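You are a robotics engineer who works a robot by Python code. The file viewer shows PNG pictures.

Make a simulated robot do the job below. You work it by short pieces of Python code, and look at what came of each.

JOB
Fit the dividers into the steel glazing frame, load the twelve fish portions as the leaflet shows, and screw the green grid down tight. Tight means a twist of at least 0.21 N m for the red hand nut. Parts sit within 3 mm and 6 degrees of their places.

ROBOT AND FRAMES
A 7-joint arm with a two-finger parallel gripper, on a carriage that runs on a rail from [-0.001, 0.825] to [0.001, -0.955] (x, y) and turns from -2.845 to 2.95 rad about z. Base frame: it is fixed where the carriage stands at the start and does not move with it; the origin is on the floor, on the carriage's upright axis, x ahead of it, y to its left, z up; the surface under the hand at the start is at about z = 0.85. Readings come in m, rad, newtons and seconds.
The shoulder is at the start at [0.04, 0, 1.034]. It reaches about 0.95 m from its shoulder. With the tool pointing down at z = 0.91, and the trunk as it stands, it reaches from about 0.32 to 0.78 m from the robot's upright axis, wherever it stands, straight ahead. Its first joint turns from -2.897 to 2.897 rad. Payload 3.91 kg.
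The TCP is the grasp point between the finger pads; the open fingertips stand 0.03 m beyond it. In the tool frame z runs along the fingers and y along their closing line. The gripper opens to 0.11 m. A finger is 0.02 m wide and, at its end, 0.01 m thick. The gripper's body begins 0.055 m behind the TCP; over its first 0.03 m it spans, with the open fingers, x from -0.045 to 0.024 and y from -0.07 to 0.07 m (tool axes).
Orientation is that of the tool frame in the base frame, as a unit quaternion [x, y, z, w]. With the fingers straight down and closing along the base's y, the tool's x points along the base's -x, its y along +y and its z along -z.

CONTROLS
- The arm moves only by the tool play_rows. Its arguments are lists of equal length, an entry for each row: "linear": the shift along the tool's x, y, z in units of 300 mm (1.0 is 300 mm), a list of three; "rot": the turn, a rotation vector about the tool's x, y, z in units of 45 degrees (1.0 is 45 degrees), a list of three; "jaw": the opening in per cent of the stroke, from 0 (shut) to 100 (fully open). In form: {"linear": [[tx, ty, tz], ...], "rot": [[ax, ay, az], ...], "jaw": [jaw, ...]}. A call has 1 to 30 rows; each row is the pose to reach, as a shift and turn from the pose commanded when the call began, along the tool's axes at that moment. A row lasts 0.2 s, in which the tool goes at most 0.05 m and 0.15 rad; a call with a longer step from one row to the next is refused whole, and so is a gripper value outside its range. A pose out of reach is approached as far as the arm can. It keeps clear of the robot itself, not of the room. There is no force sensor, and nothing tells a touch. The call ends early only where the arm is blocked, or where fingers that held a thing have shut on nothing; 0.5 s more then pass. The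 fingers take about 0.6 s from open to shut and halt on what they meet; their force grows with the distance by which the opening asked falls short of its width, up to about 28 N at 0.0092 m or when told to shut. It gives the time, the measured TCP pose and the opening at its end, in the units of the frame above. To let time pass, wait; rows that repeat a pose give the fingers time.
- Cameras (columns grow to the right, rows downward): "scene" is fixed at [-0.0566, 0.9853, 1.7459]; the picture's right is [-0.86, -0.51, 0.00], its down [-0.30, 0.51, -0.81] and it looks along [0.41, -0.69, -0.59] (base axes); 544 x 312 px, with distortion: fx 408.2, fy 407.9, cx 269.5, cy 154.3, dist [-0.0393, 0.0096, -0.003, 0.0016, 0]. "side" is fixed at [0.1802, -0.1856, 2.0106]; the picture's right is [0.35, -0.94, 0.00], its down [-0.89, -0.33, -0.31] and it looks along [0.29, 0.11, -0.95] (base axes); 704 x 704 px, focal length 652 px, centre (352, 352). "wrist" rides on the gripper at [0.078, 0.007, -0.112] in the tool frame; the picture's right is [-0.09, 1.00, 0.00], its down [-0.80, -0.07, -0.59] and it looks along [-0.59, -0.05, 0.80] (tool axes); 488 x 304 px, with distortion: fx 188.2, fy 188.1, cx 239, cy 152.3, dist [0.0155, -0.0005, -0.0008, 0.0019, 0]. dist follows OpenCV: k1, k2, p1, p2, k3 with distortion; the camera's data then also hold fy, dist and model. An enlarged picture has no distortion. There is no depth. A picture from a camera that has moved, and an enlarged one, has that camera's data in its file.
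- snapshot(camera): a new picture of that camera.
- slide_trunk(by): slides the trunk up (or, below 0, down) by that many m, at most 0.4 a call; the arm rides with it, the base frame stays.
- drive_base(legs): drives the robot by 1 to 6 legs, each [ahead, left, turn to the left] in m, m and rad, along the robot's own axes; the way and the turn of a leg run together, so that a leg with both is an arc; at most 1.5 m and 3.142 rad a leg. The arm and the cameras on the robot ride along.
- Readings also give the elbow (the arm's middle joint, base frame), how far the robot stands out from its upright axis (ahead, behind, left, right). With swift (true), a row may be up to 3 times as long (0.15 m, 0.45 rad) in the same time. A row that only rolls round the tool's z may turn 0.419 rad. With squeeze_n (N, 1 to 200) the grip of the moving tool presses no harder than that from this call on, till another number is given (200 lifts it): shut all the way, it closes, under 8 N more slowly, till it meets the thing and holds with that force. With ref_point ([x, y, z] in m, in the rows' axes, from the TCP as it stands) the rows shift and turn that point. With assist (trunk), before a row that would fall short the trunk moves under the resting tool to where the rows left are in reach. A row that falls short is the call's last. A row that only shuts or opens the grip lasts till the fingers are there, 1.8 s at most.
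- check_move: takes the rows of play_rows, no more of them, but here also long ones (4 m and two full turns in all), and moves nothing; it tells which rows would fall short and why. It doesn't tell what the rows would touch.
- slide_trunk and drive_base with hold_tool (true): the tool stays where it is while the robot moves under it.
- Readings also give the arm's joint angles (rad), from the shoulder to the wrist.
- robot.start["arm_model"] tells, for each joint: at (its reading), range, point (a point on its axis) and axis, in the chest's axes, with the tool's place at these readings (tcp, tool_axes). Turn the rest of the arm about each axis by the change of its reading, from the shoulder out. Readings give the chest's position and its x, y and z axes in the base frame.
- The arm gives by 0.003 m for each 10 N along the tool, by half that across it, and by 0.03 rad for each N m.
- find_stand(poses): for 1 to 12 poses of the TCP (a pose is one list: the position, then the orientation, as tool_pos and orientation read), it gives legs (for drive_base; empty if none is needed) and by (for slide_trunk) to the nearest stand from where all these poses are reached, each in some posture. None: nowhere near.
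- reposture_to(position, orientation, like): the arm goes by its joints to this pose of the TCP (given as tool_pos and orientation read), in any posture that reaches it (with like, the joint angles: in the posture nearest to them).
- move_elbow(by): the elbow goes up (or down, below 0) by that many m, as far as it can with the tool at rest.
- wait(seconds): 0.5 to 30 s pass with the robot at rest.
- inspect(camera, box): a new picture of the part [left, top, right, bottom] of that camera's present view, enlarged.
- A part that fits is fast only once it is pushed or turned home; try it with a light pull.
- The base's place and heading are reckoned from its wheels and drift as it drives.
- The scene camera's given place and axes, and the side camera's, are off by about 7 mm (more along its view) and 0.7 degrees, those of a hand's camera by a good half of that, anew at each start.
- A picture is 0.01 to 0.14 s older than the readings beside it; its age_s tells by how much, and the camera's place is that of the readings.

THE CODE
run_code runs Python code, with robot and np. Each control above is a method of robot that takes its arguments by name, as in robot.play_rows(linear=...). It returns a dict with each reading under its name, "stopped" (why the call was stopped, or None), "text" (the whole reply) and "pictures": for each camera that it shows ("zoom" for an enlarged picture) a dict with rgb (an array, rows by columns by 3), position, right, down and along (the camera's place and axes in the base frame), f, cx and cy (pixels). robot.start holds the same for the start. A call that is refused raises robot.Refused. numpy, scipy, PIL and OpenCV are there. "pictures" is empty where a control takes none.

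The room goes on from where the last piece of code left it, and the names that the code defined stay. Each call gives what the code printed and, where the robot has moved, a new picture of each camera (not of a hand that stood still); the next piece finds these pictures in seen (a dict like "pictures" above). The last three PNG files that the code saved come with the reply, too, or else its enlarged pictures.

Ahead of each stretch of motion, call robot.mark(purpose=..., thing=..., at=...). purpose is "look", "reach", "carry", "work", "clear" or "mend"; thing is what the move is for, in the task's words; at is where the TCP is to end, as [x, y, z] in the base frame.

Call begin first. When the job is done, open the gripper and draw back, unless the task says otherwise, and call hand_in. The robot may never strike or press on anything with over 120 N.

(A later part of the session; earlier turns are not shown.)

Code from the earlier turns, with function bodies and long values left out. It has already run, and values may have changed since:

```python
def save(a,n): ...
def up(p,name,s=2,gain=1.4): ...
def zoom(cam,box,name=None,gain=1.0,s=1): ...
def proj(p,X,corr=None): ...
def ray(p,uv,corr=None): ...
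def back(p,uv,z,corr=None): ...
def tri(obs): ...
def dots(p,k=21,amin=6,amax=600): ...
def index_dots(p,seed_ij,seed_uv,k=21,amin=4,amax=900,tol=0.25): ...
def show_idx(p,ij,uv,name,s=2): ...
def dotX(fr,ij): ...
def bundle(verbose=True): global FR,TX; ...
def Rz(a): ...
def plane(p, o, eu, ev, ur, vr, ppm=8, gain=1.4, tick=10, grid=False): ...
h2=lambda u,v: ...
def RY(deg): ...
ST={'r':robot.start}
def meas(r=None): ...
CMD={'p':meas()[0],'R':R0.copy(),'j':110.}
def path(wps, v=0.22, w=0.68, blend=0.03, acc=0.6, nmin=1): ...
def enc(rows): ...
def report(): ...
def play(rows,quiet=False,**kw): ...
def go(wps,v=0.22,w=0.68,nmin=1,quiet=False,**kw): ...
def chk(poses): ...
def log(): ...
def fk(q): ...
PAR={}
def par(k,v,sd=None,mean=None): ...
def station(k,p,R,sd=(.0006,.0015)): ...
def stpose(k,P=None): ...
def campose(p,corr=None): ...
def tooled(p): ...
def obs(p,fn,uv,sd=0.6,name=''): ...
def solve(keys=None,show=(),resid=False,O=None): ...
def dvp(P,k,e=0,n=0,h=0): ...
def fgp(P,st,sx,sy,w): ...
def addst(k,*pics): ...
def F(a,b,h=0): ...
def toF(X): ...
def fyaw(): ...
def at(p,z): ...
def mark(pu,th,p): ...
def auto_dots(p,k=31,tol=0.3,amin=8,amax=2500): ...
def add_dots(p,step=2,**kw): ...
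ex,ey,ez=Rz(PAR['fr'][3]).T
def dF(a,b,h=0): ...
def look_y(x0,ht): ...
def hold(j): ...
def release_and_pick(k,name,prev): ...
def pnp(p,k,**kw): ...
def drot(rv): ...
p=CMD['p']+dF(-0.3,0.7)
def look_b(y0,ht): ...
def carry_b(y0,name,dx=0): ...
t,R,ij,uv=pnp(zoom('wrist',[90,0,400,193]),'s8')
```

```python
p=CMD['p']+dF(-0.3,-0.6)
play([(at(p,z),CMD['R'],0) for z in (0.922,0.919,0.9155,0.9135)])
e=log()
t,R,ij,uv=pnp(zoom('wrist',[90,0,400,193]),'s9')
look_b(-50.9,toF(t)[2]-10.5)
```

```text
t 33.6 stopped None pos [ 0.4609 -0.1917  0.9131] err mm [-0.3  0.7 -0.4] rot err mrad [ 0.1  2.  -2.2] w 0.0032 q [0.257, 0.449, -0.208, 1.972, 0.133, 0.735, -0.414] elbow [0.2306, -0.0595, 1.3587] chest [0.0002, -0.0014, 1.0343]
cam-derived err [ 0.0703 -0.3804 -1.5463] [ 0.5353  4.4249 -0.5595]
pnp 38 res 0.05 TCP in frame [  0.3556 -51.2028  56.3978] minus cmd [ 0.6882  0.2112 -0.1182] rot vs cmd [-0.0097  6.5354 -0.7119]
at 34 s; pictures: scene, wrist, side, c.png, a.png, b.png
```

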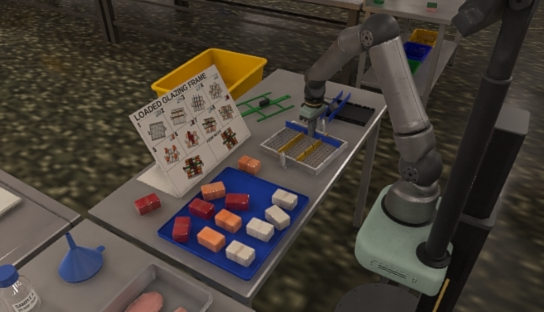

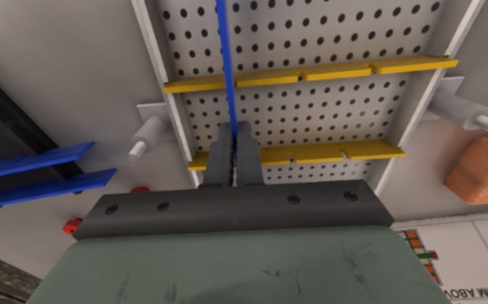

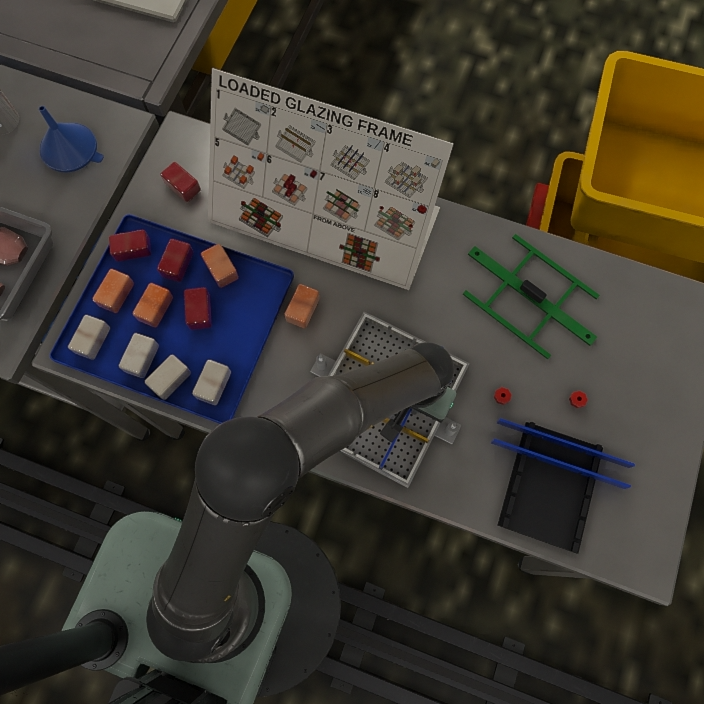

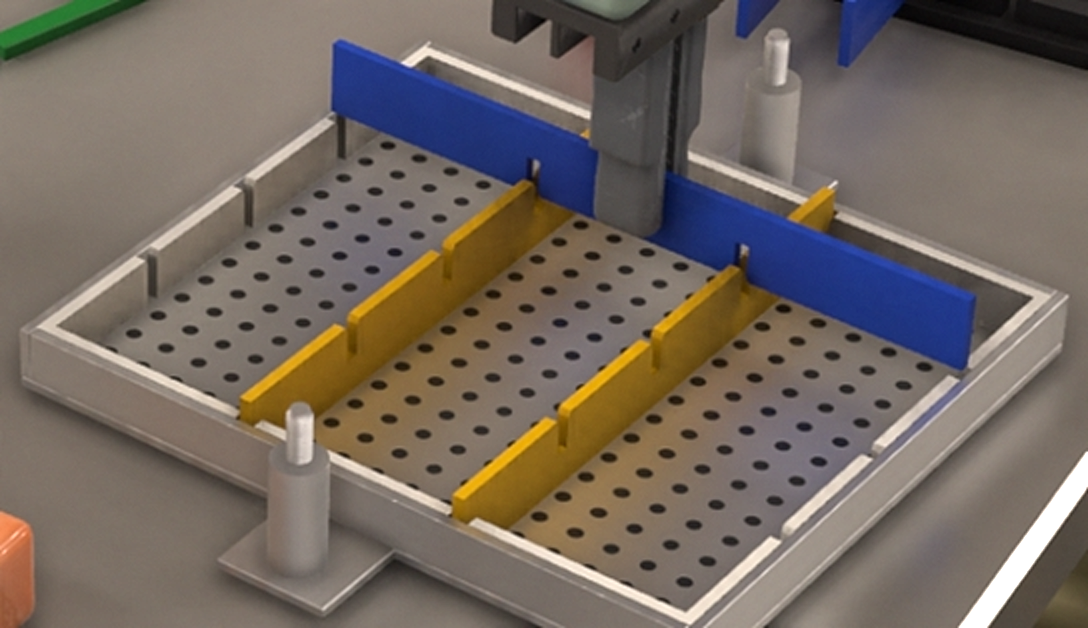

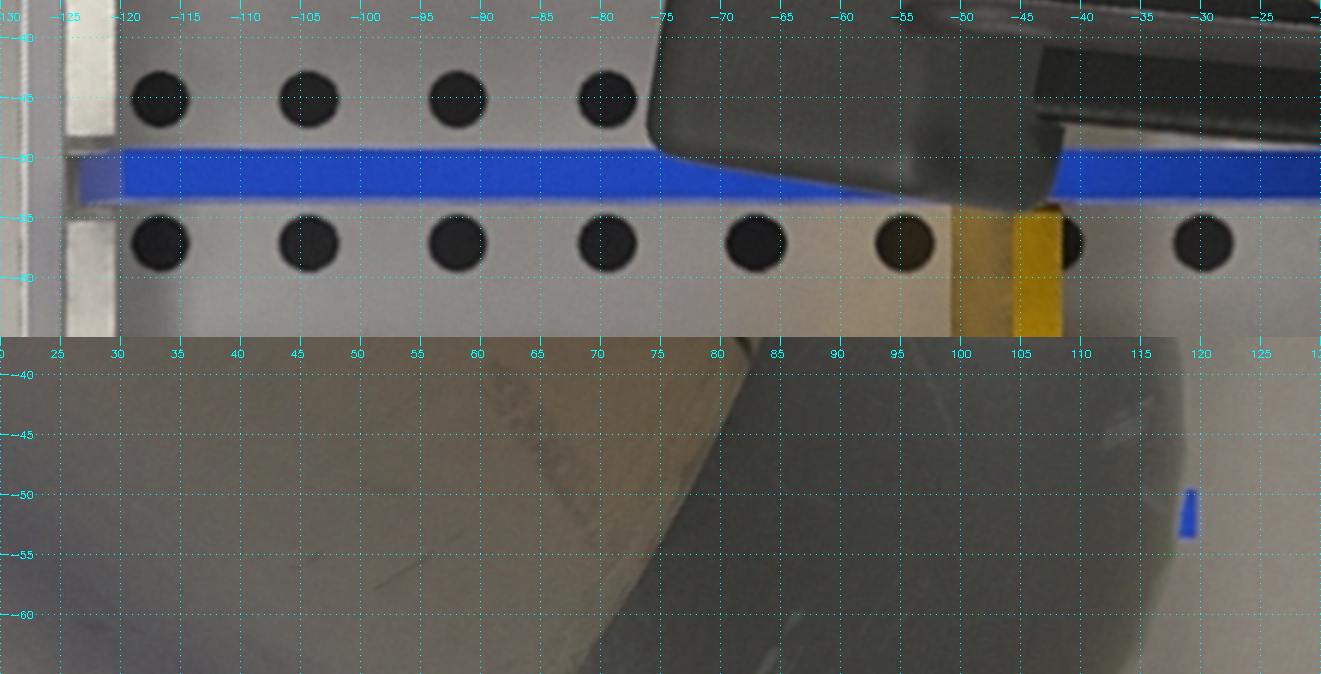

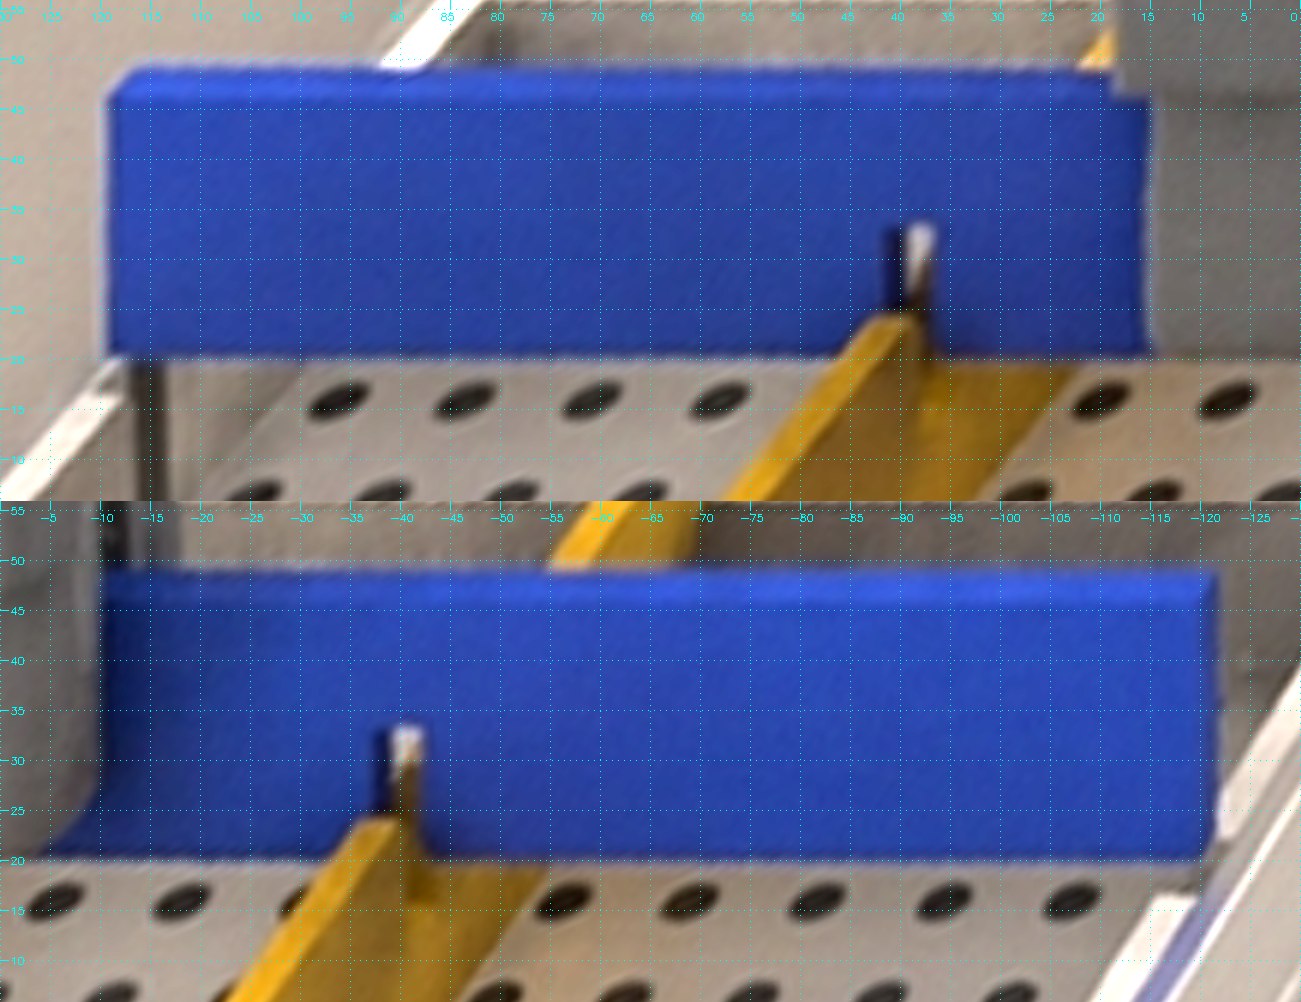

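```python
def top_b(y0,ht):
    C4=zoom('scene',[258,117,349,170]); out=[]
    for xr in ((112,100),(-100,-112)):
        a=plane(C4,F(0,y0-2,0),ex,ez,xr,(ht+8,ht-8),10,gain=1,tick=0).astype(float).mean(1)
        b=(a[:,2]-a[:,0]); th=0.5*np.median(b[-30:]); i=np.argmax(b>th); out.append(ht+8-i/10)
    return np.array(out)
def insert_b(y0,p,h_now):
    z0=CMD['p'][2]
    play([(at(p,z0-d),CMD['R'],0) for d in (0.001,0.0035,0.0065)])
    h=top_b(y0,h_now-6.5); print('tops',h,'expected',h_now-6.5)
    if np.abs(h-(h_now-6.5)).max()>1.3: look_b(y0,h_now-6.5); return False
    go([(at(p,z0-(h_now-26+2)*1e-3),None,0,0.03)])
    log(); print('tops',top_b(y0,26)); look_b(y0,26); return True
insert_b(-50.9,CMD['p']+dF(0,0.25),45.8)
```

```text
t 34.5 stopped None pos [ 0.461  -0.1922  0.9059] err mm [-0.2 -0.1 -1.1] rot err mrad [ 0.1  2.  -2.2] w 0.0032 q [0.258, 0.459, -0.204, 1.977, 0.136, 0.719, -0.417] elbow [0.2349, -0.0587, 1.3582] chest [0.0002, -0.0015, 1.0343]
tops [39.3 39.3] expected 39.3
t 35.7 stopped None pos [ 0.4623 -0.1914  0.8936] err mm [1.1 0.7 1.9] rot err mrad [ 0.1  2.  -2.2] w 0.0032 q [0.264, 0.485, -0.197, 1.984, 0.145, 0.688, -0.422] elbow [0.2405, -0.0627, 1.3513] chest [-0.0, -0.0013, 1.0344]
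cam-derived err [0.6929 1.7986 2.4433] [0.9663 0.5295 0.472 ]
tops [25.5 25.4]
at 36 s; pictures: scene, wrist, side, c.png, a.png, b.png
```

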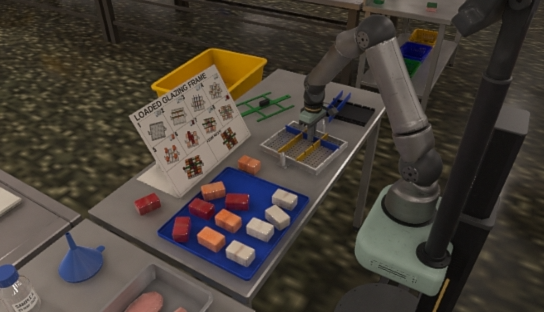

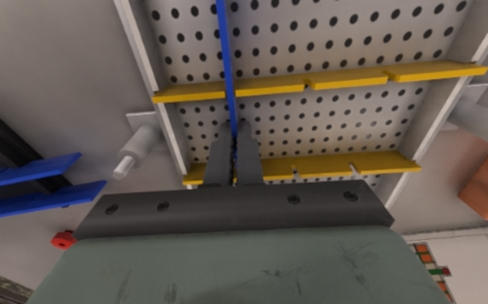

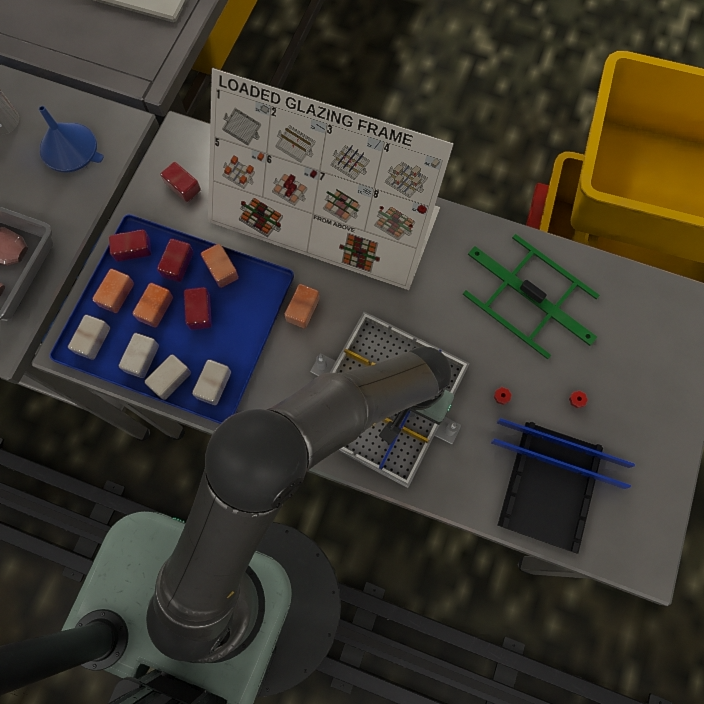

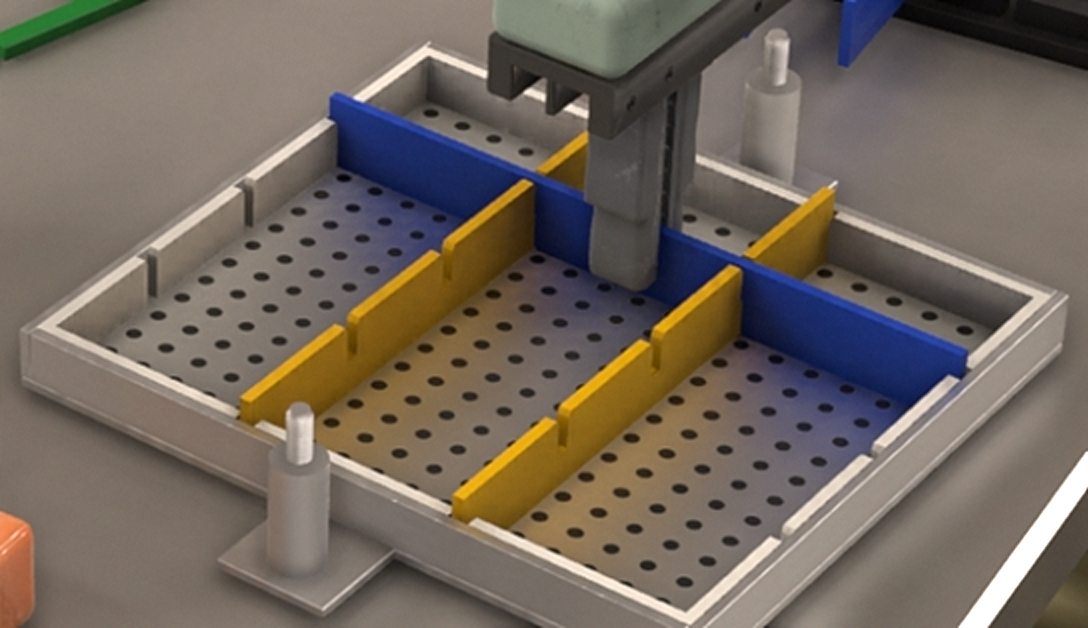

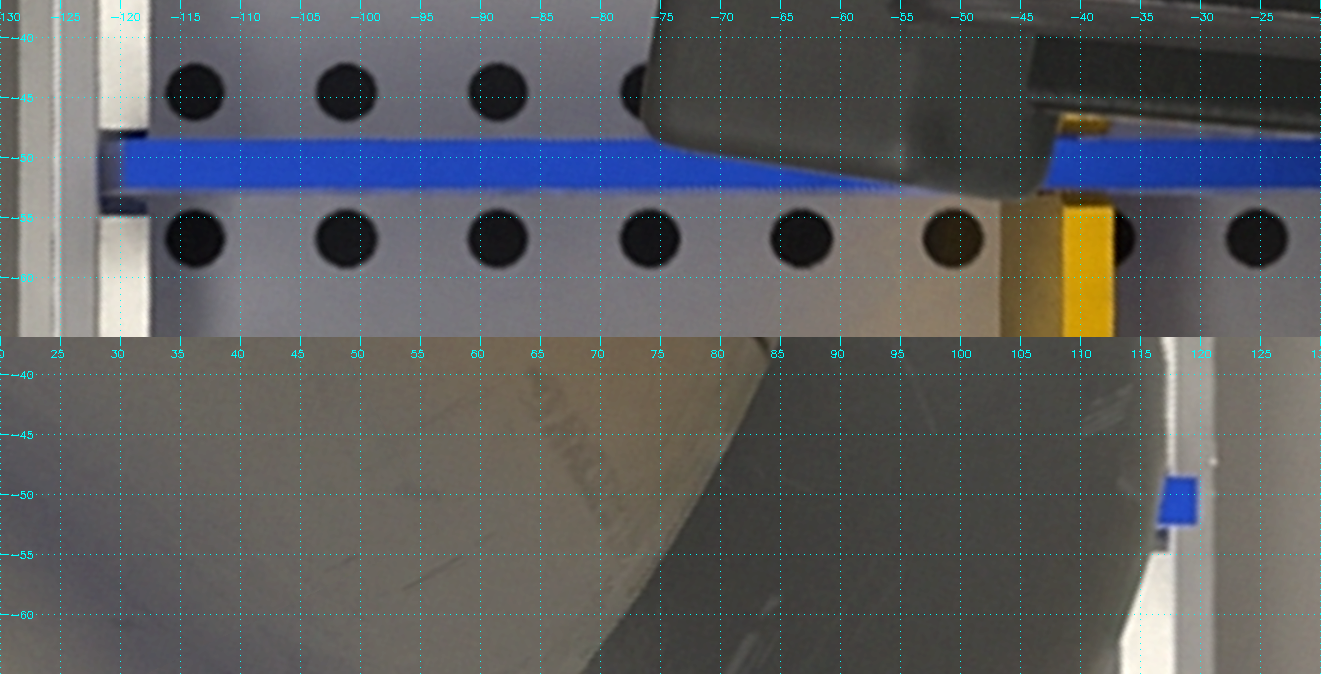

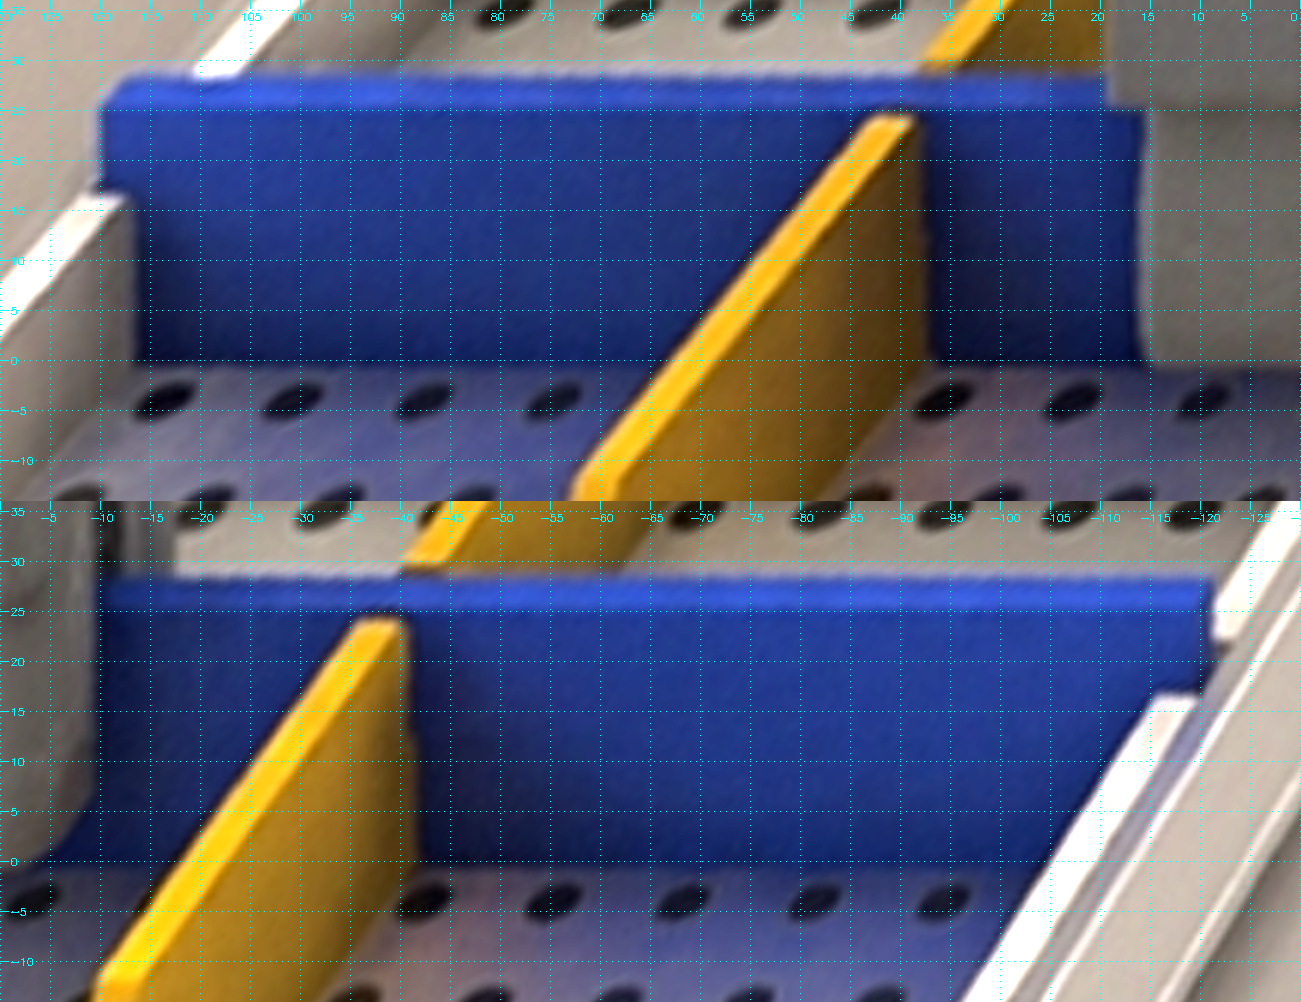

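```python
def remeasure(k):
    S=[zoom('side',b) for b in ([480,400,597,517],[530,415,647,532])]
    c=PAR[k]; u=np.array([np.cos(c[2]),np.sin(c[2]),0]); n=np.array([u[1],-u[0],0]); o=np.array([c[0],c[1],PAR['dv'][0]])
    def edge(a):
        b=a[:,2]-a[:,0]; th=(np.median(b[:8])+np.median(b[-8:]))/2; return np.argmax(b>th)/10
    e=[7-edge(plane(S,o,u,n,r,(7,0.2),10,1,0).astype(float).mean(1))-2 for r in ((95,112),(-112,-95))]
    m=np.mean(e)
    s=-126+edge(plane(S,o,n,u,(e[1]-1,e[1]+1),(-126,-114),10,1,0).astype(float).mean(1))+119.7
    print(k,e,s)
    return np.r_[(o+n*m*1e-3+u*s*1e-3)[:2],c[2]-(e[0]-e[1])/207]
PAR['b2n']=remeasure('b2'); print(PAR['b2n'])
assert np.abs(PAR['b2n']-PAR['b2'])[:2].max()<0.003
E1,E2,E4=release_and_pick('b2n','second blue divider','first blue divider')
assert 0.0025<ST['r']['gripper_width']<0.0045
carry_b(0,'second blue divider')
t,R,ij,uv=pnp(zoom('wrist',[90,0,400,193]),'s10')
look_b(0,toF(t)[2]-10.4)
```

```text
b2 [np.float64(1.4), np.float64(1.1)] 0.20000000000000284
[ 0.4591 -0.4635  1.5899]
t 41.2 stopped None pos [ 0.4574 -0.4633  0.8943] err mm [-1.7  0.2 -0.7] rot err mrad [ 0.   0.  -2.1] w 0.0032 q [0.548, 0.874, -0.487, 1.333, 0.429, 1.04, 0.449] elbow [0.2995, -0.1756, 1.2562] chest [0.0001, -0.0014, 1.0343]
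cam-derived err [-1.456   0.2914 -0.9171] [ 2.7957  0.1492 -1.6146]
t 45.3 stopped None pos [ 0.4686 -0.1404  0.9214] err mm [ 0.5  0.9 -1.6] rot err mrad [0.  0.  3.8] w 0.0032 q [0.15, 0.403, -0.197, 2.014, 0.113, 0.737, -0.291] elbow [0.2219, -0.0368, 1.3688] chest [0.0001, -0.0014, 1.0344]
cam-derived err [-1.0593  1.4172 -0.2875] [1.1946 0.8826 1.6052]
pnp 45 res 0.07 TCP in frame [-0.2734  1.2887 65.8261] minus cmd [-0.1068  1.313  -0.1899] rot vs cmd [-1.0693  4.207   1.5938]
at 45 s; pictures: scene, wrist, side, c.png, a.png, b.png
```

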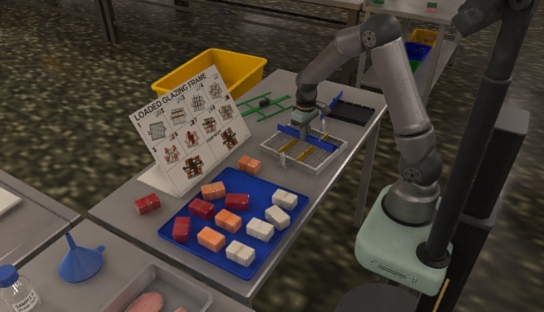

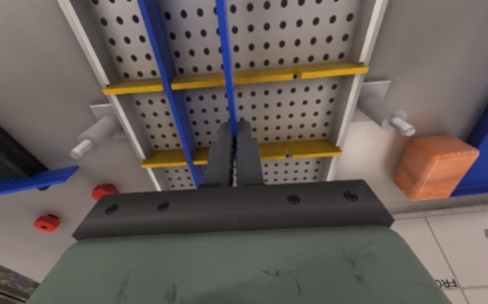

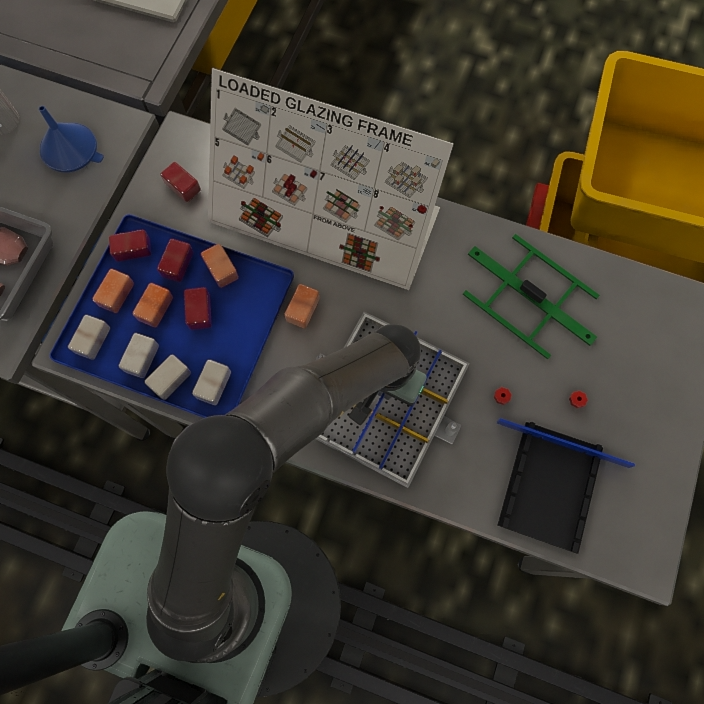

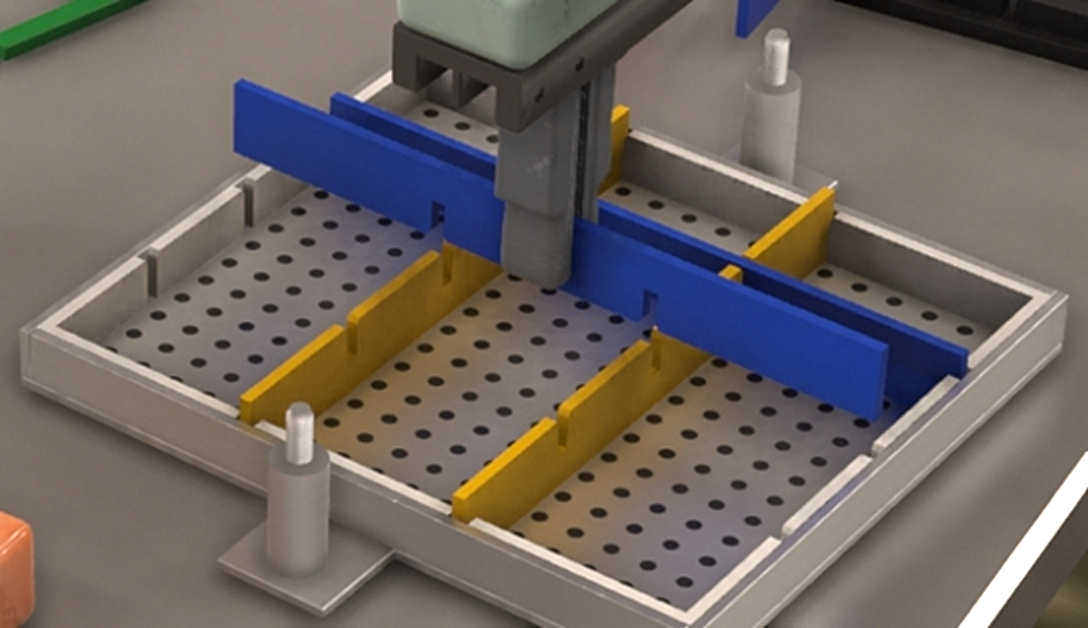

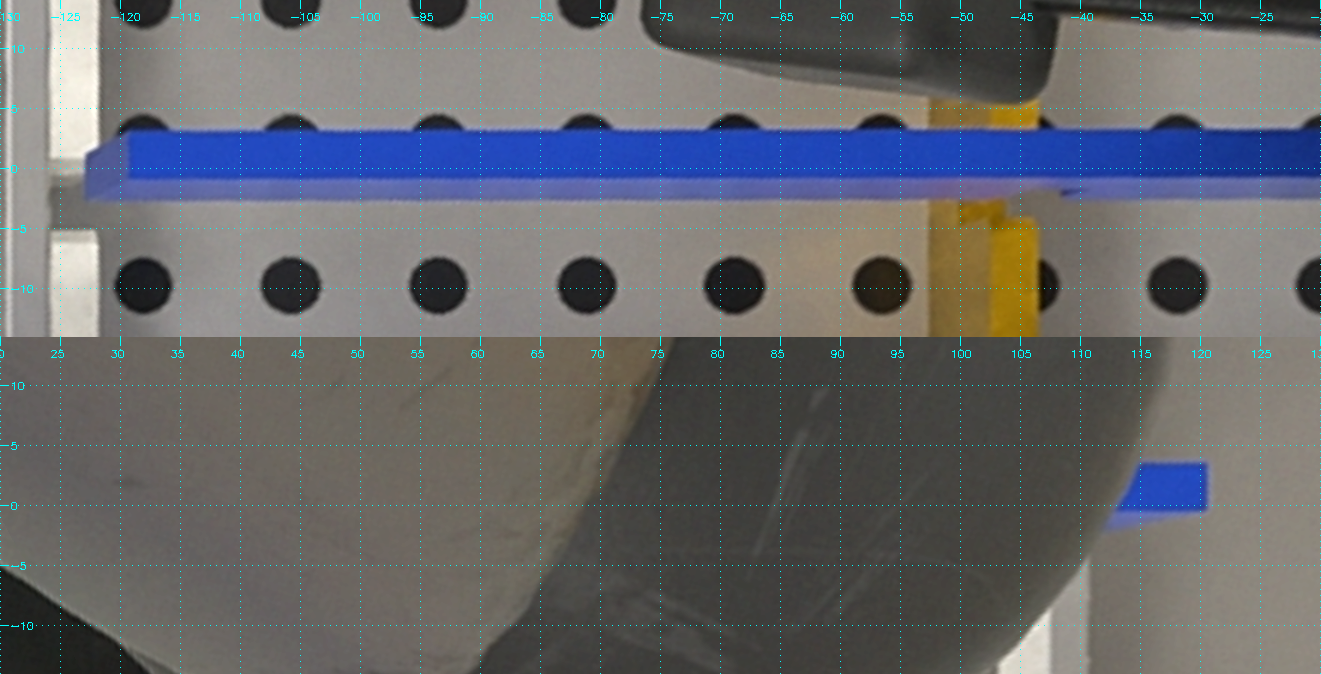

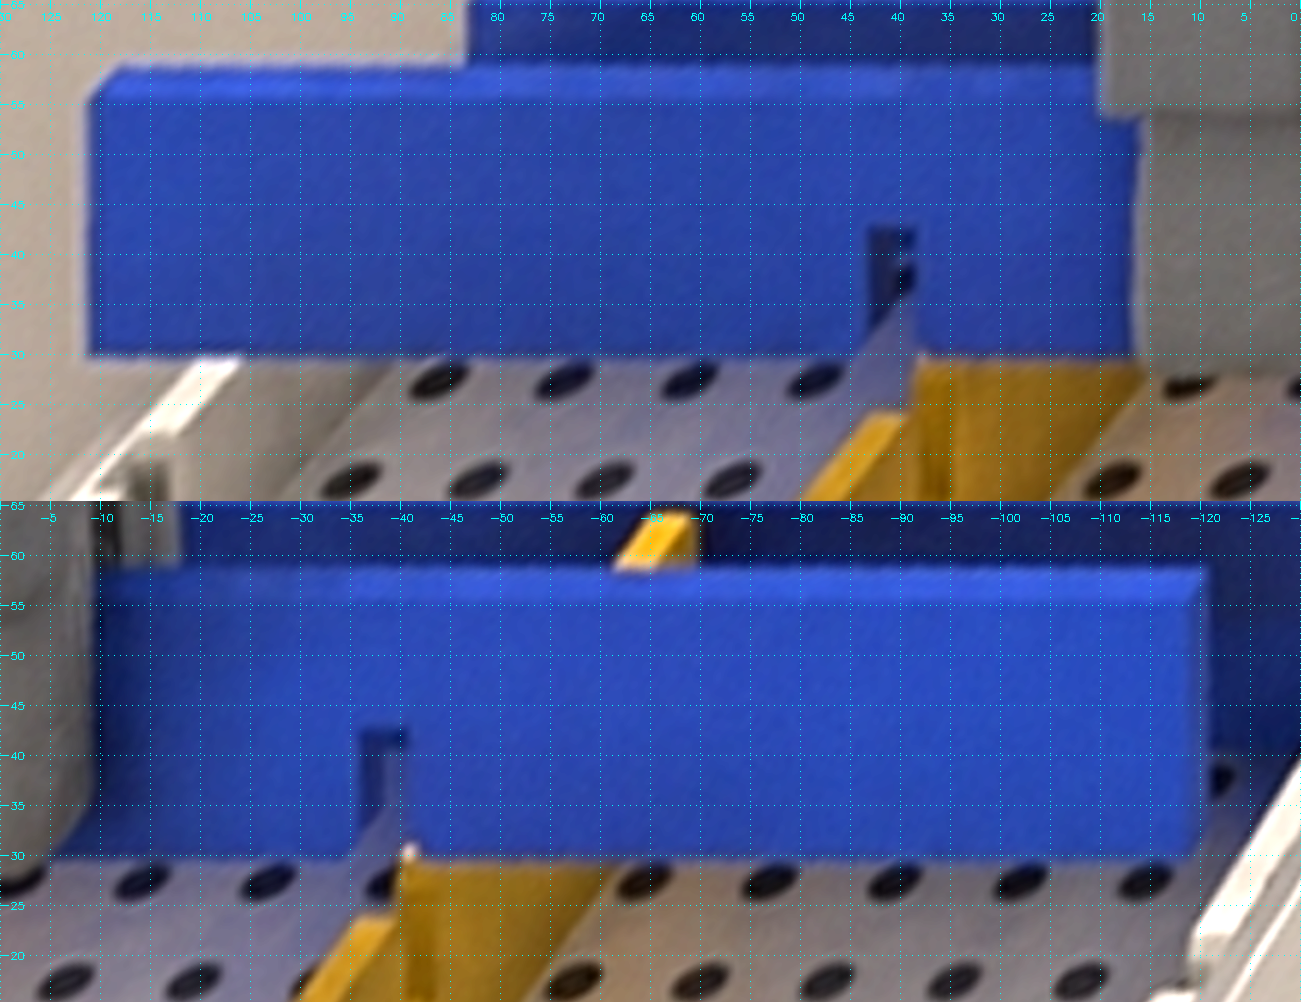

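```python
p=CMD['p']+dF(-0.3,-0.8)
play([(at(p,z),CMD['R'],0) for z in (0.9215,0.918,0.9145,0.9123)])
e=log()
t,R,ij,uv=pnp(zoom('wrist',[90,0,400,193]),'s11')
look_b(0,toF(t)[2]-9.2)
```

```text
t 46.5 stopped None pos [ 0.4662 -0.1428  0.9116] err mm [-1.5 -0.7 -0.7] rot err mrad [0.  0.  1.8] w 0.0032 q [0.159, 0.422, -0.194, 2.019, 0.12, 0.71, -0.3] elbow [0.2244, -0.0368, 1.3676] chest [0.0002, -0.0014, 1.0344]
cam-derived err [-0.5918 -0.5887  1.3829] [-0.4993  0.3336  1.9788]
pnp 44 res 0.06 TCP in frame [-0.2517 -0.9238 55.8788] minus cmd [ 0.0321 -0.1289  0.5628] rot vs cmd [-1.6199  1.7334  1.378 ]
at 46 s; pictures: scene, wrist, side, c.png, a.png, b.png
```

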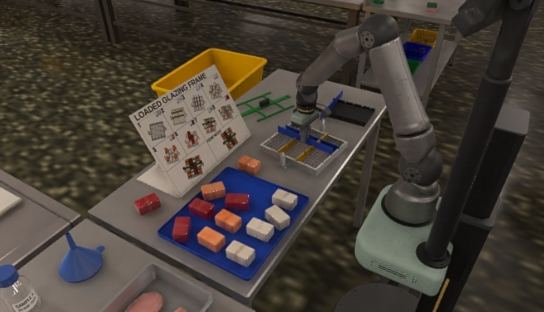

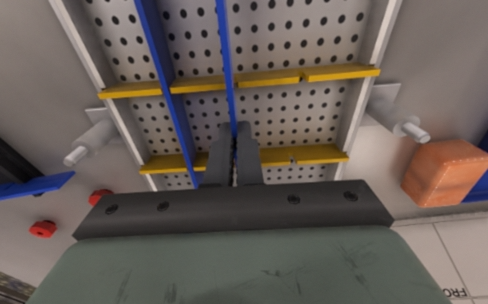

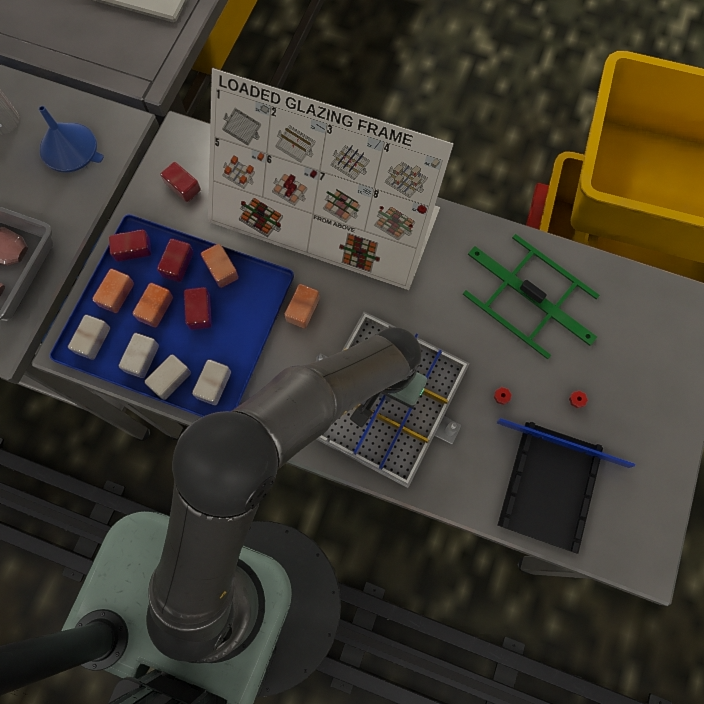

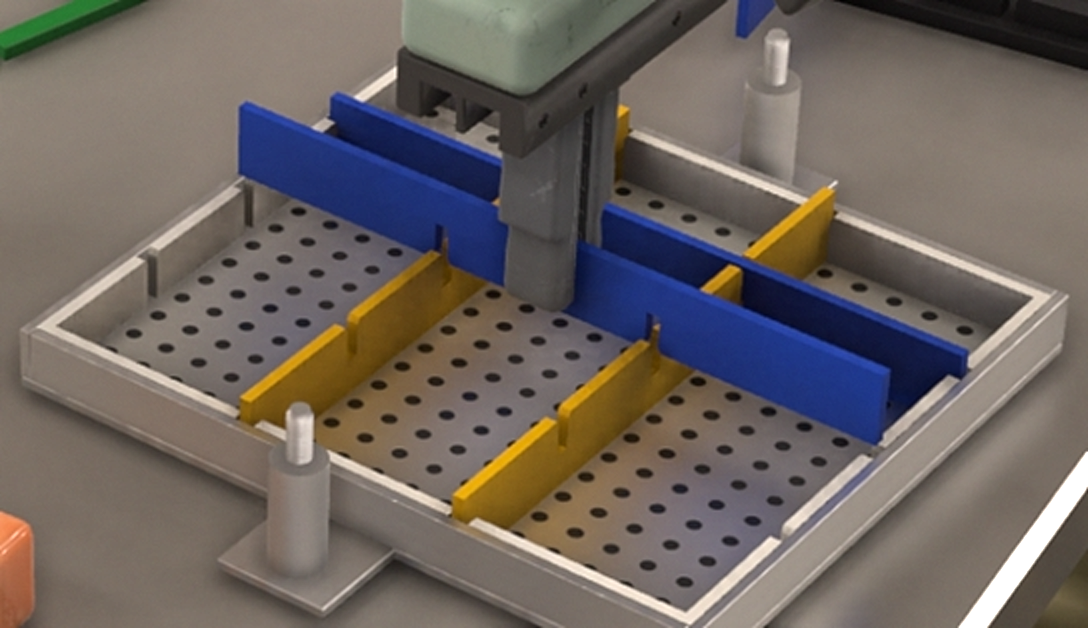

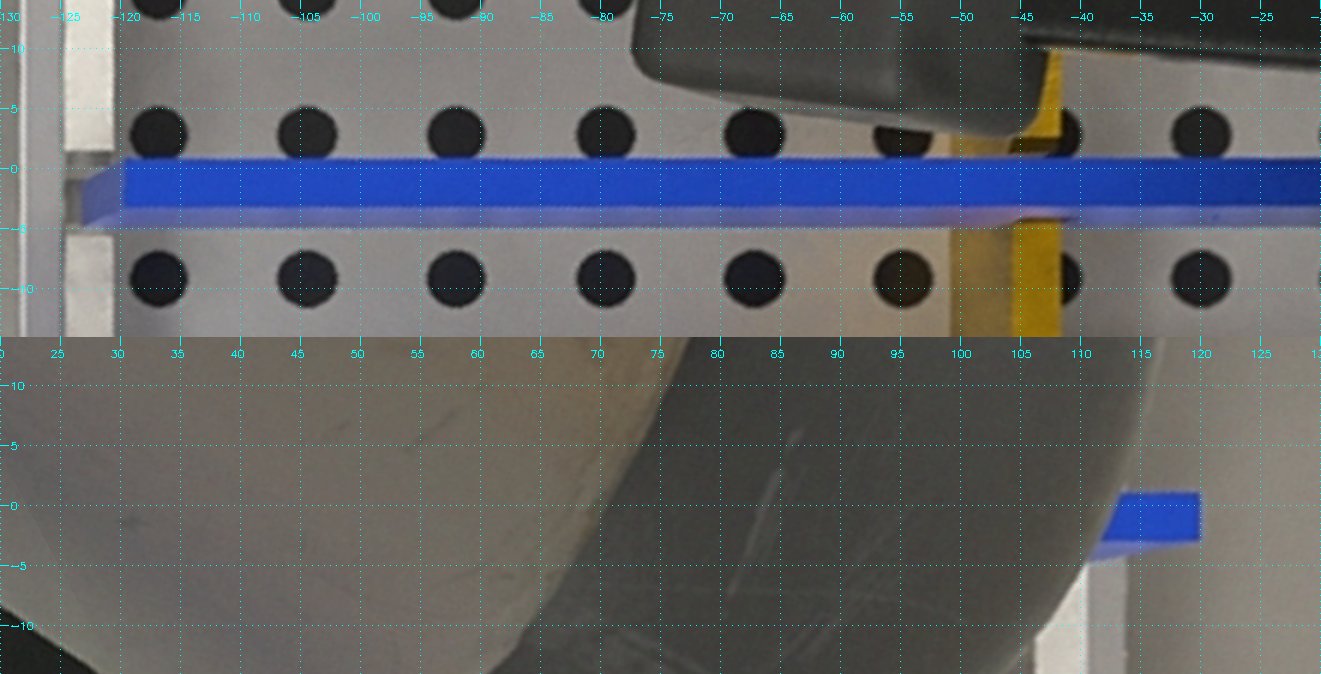

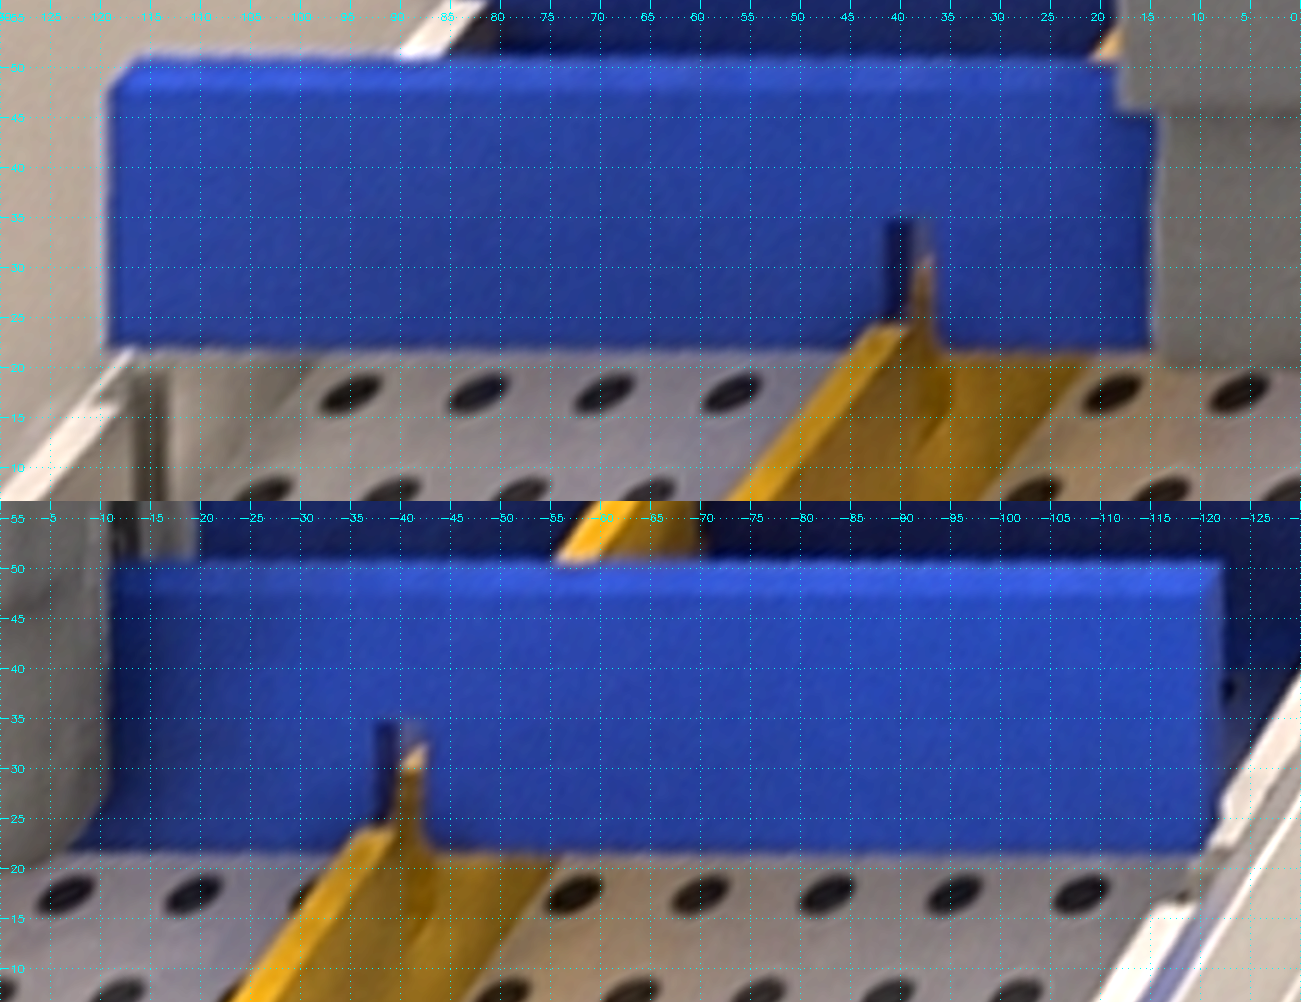

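```python
ok=insert_b(0,CMD['p']+dF(-0.1,0.8),46.9)
```

```text
t 47.4 stopped None pos [ 0.4677 -0.1423  0.9058] err mm [ 0. -1.  0.] rot err mrad [-2.   0.1  1.8] w 0.0032 q [0.159, 0.435, -0.192, 2.025, 0.124, 0.693, -0.3] elbow [0.2291, -0.0369, 1.3643] chest [0.0002, -0.0014, 1.0344]
tops [39.3 39.6] expected 40.4
t 48.5 stopped None pos [ 0.4664 -0.1404  0.8921] err mm [-1.3  0.9  2.7] rot err mrad [-1.9  2.1  1.8] w 0.0032 q [0.162, 0.463, -0.185, 2.032, 0.131, 0.661, -0.305] elbow [0.238, -0.0408, 1.3594] chest [-0.0001, -0.0014, 1.0345]
cam-derived err [-1.4853  0.3579  2.1393] [-1.12    3.6669  0.9681]
tops [25.5 26.4]
at 49 s; pictures: scene, wrist, side, c.png, a.png, b.png
```

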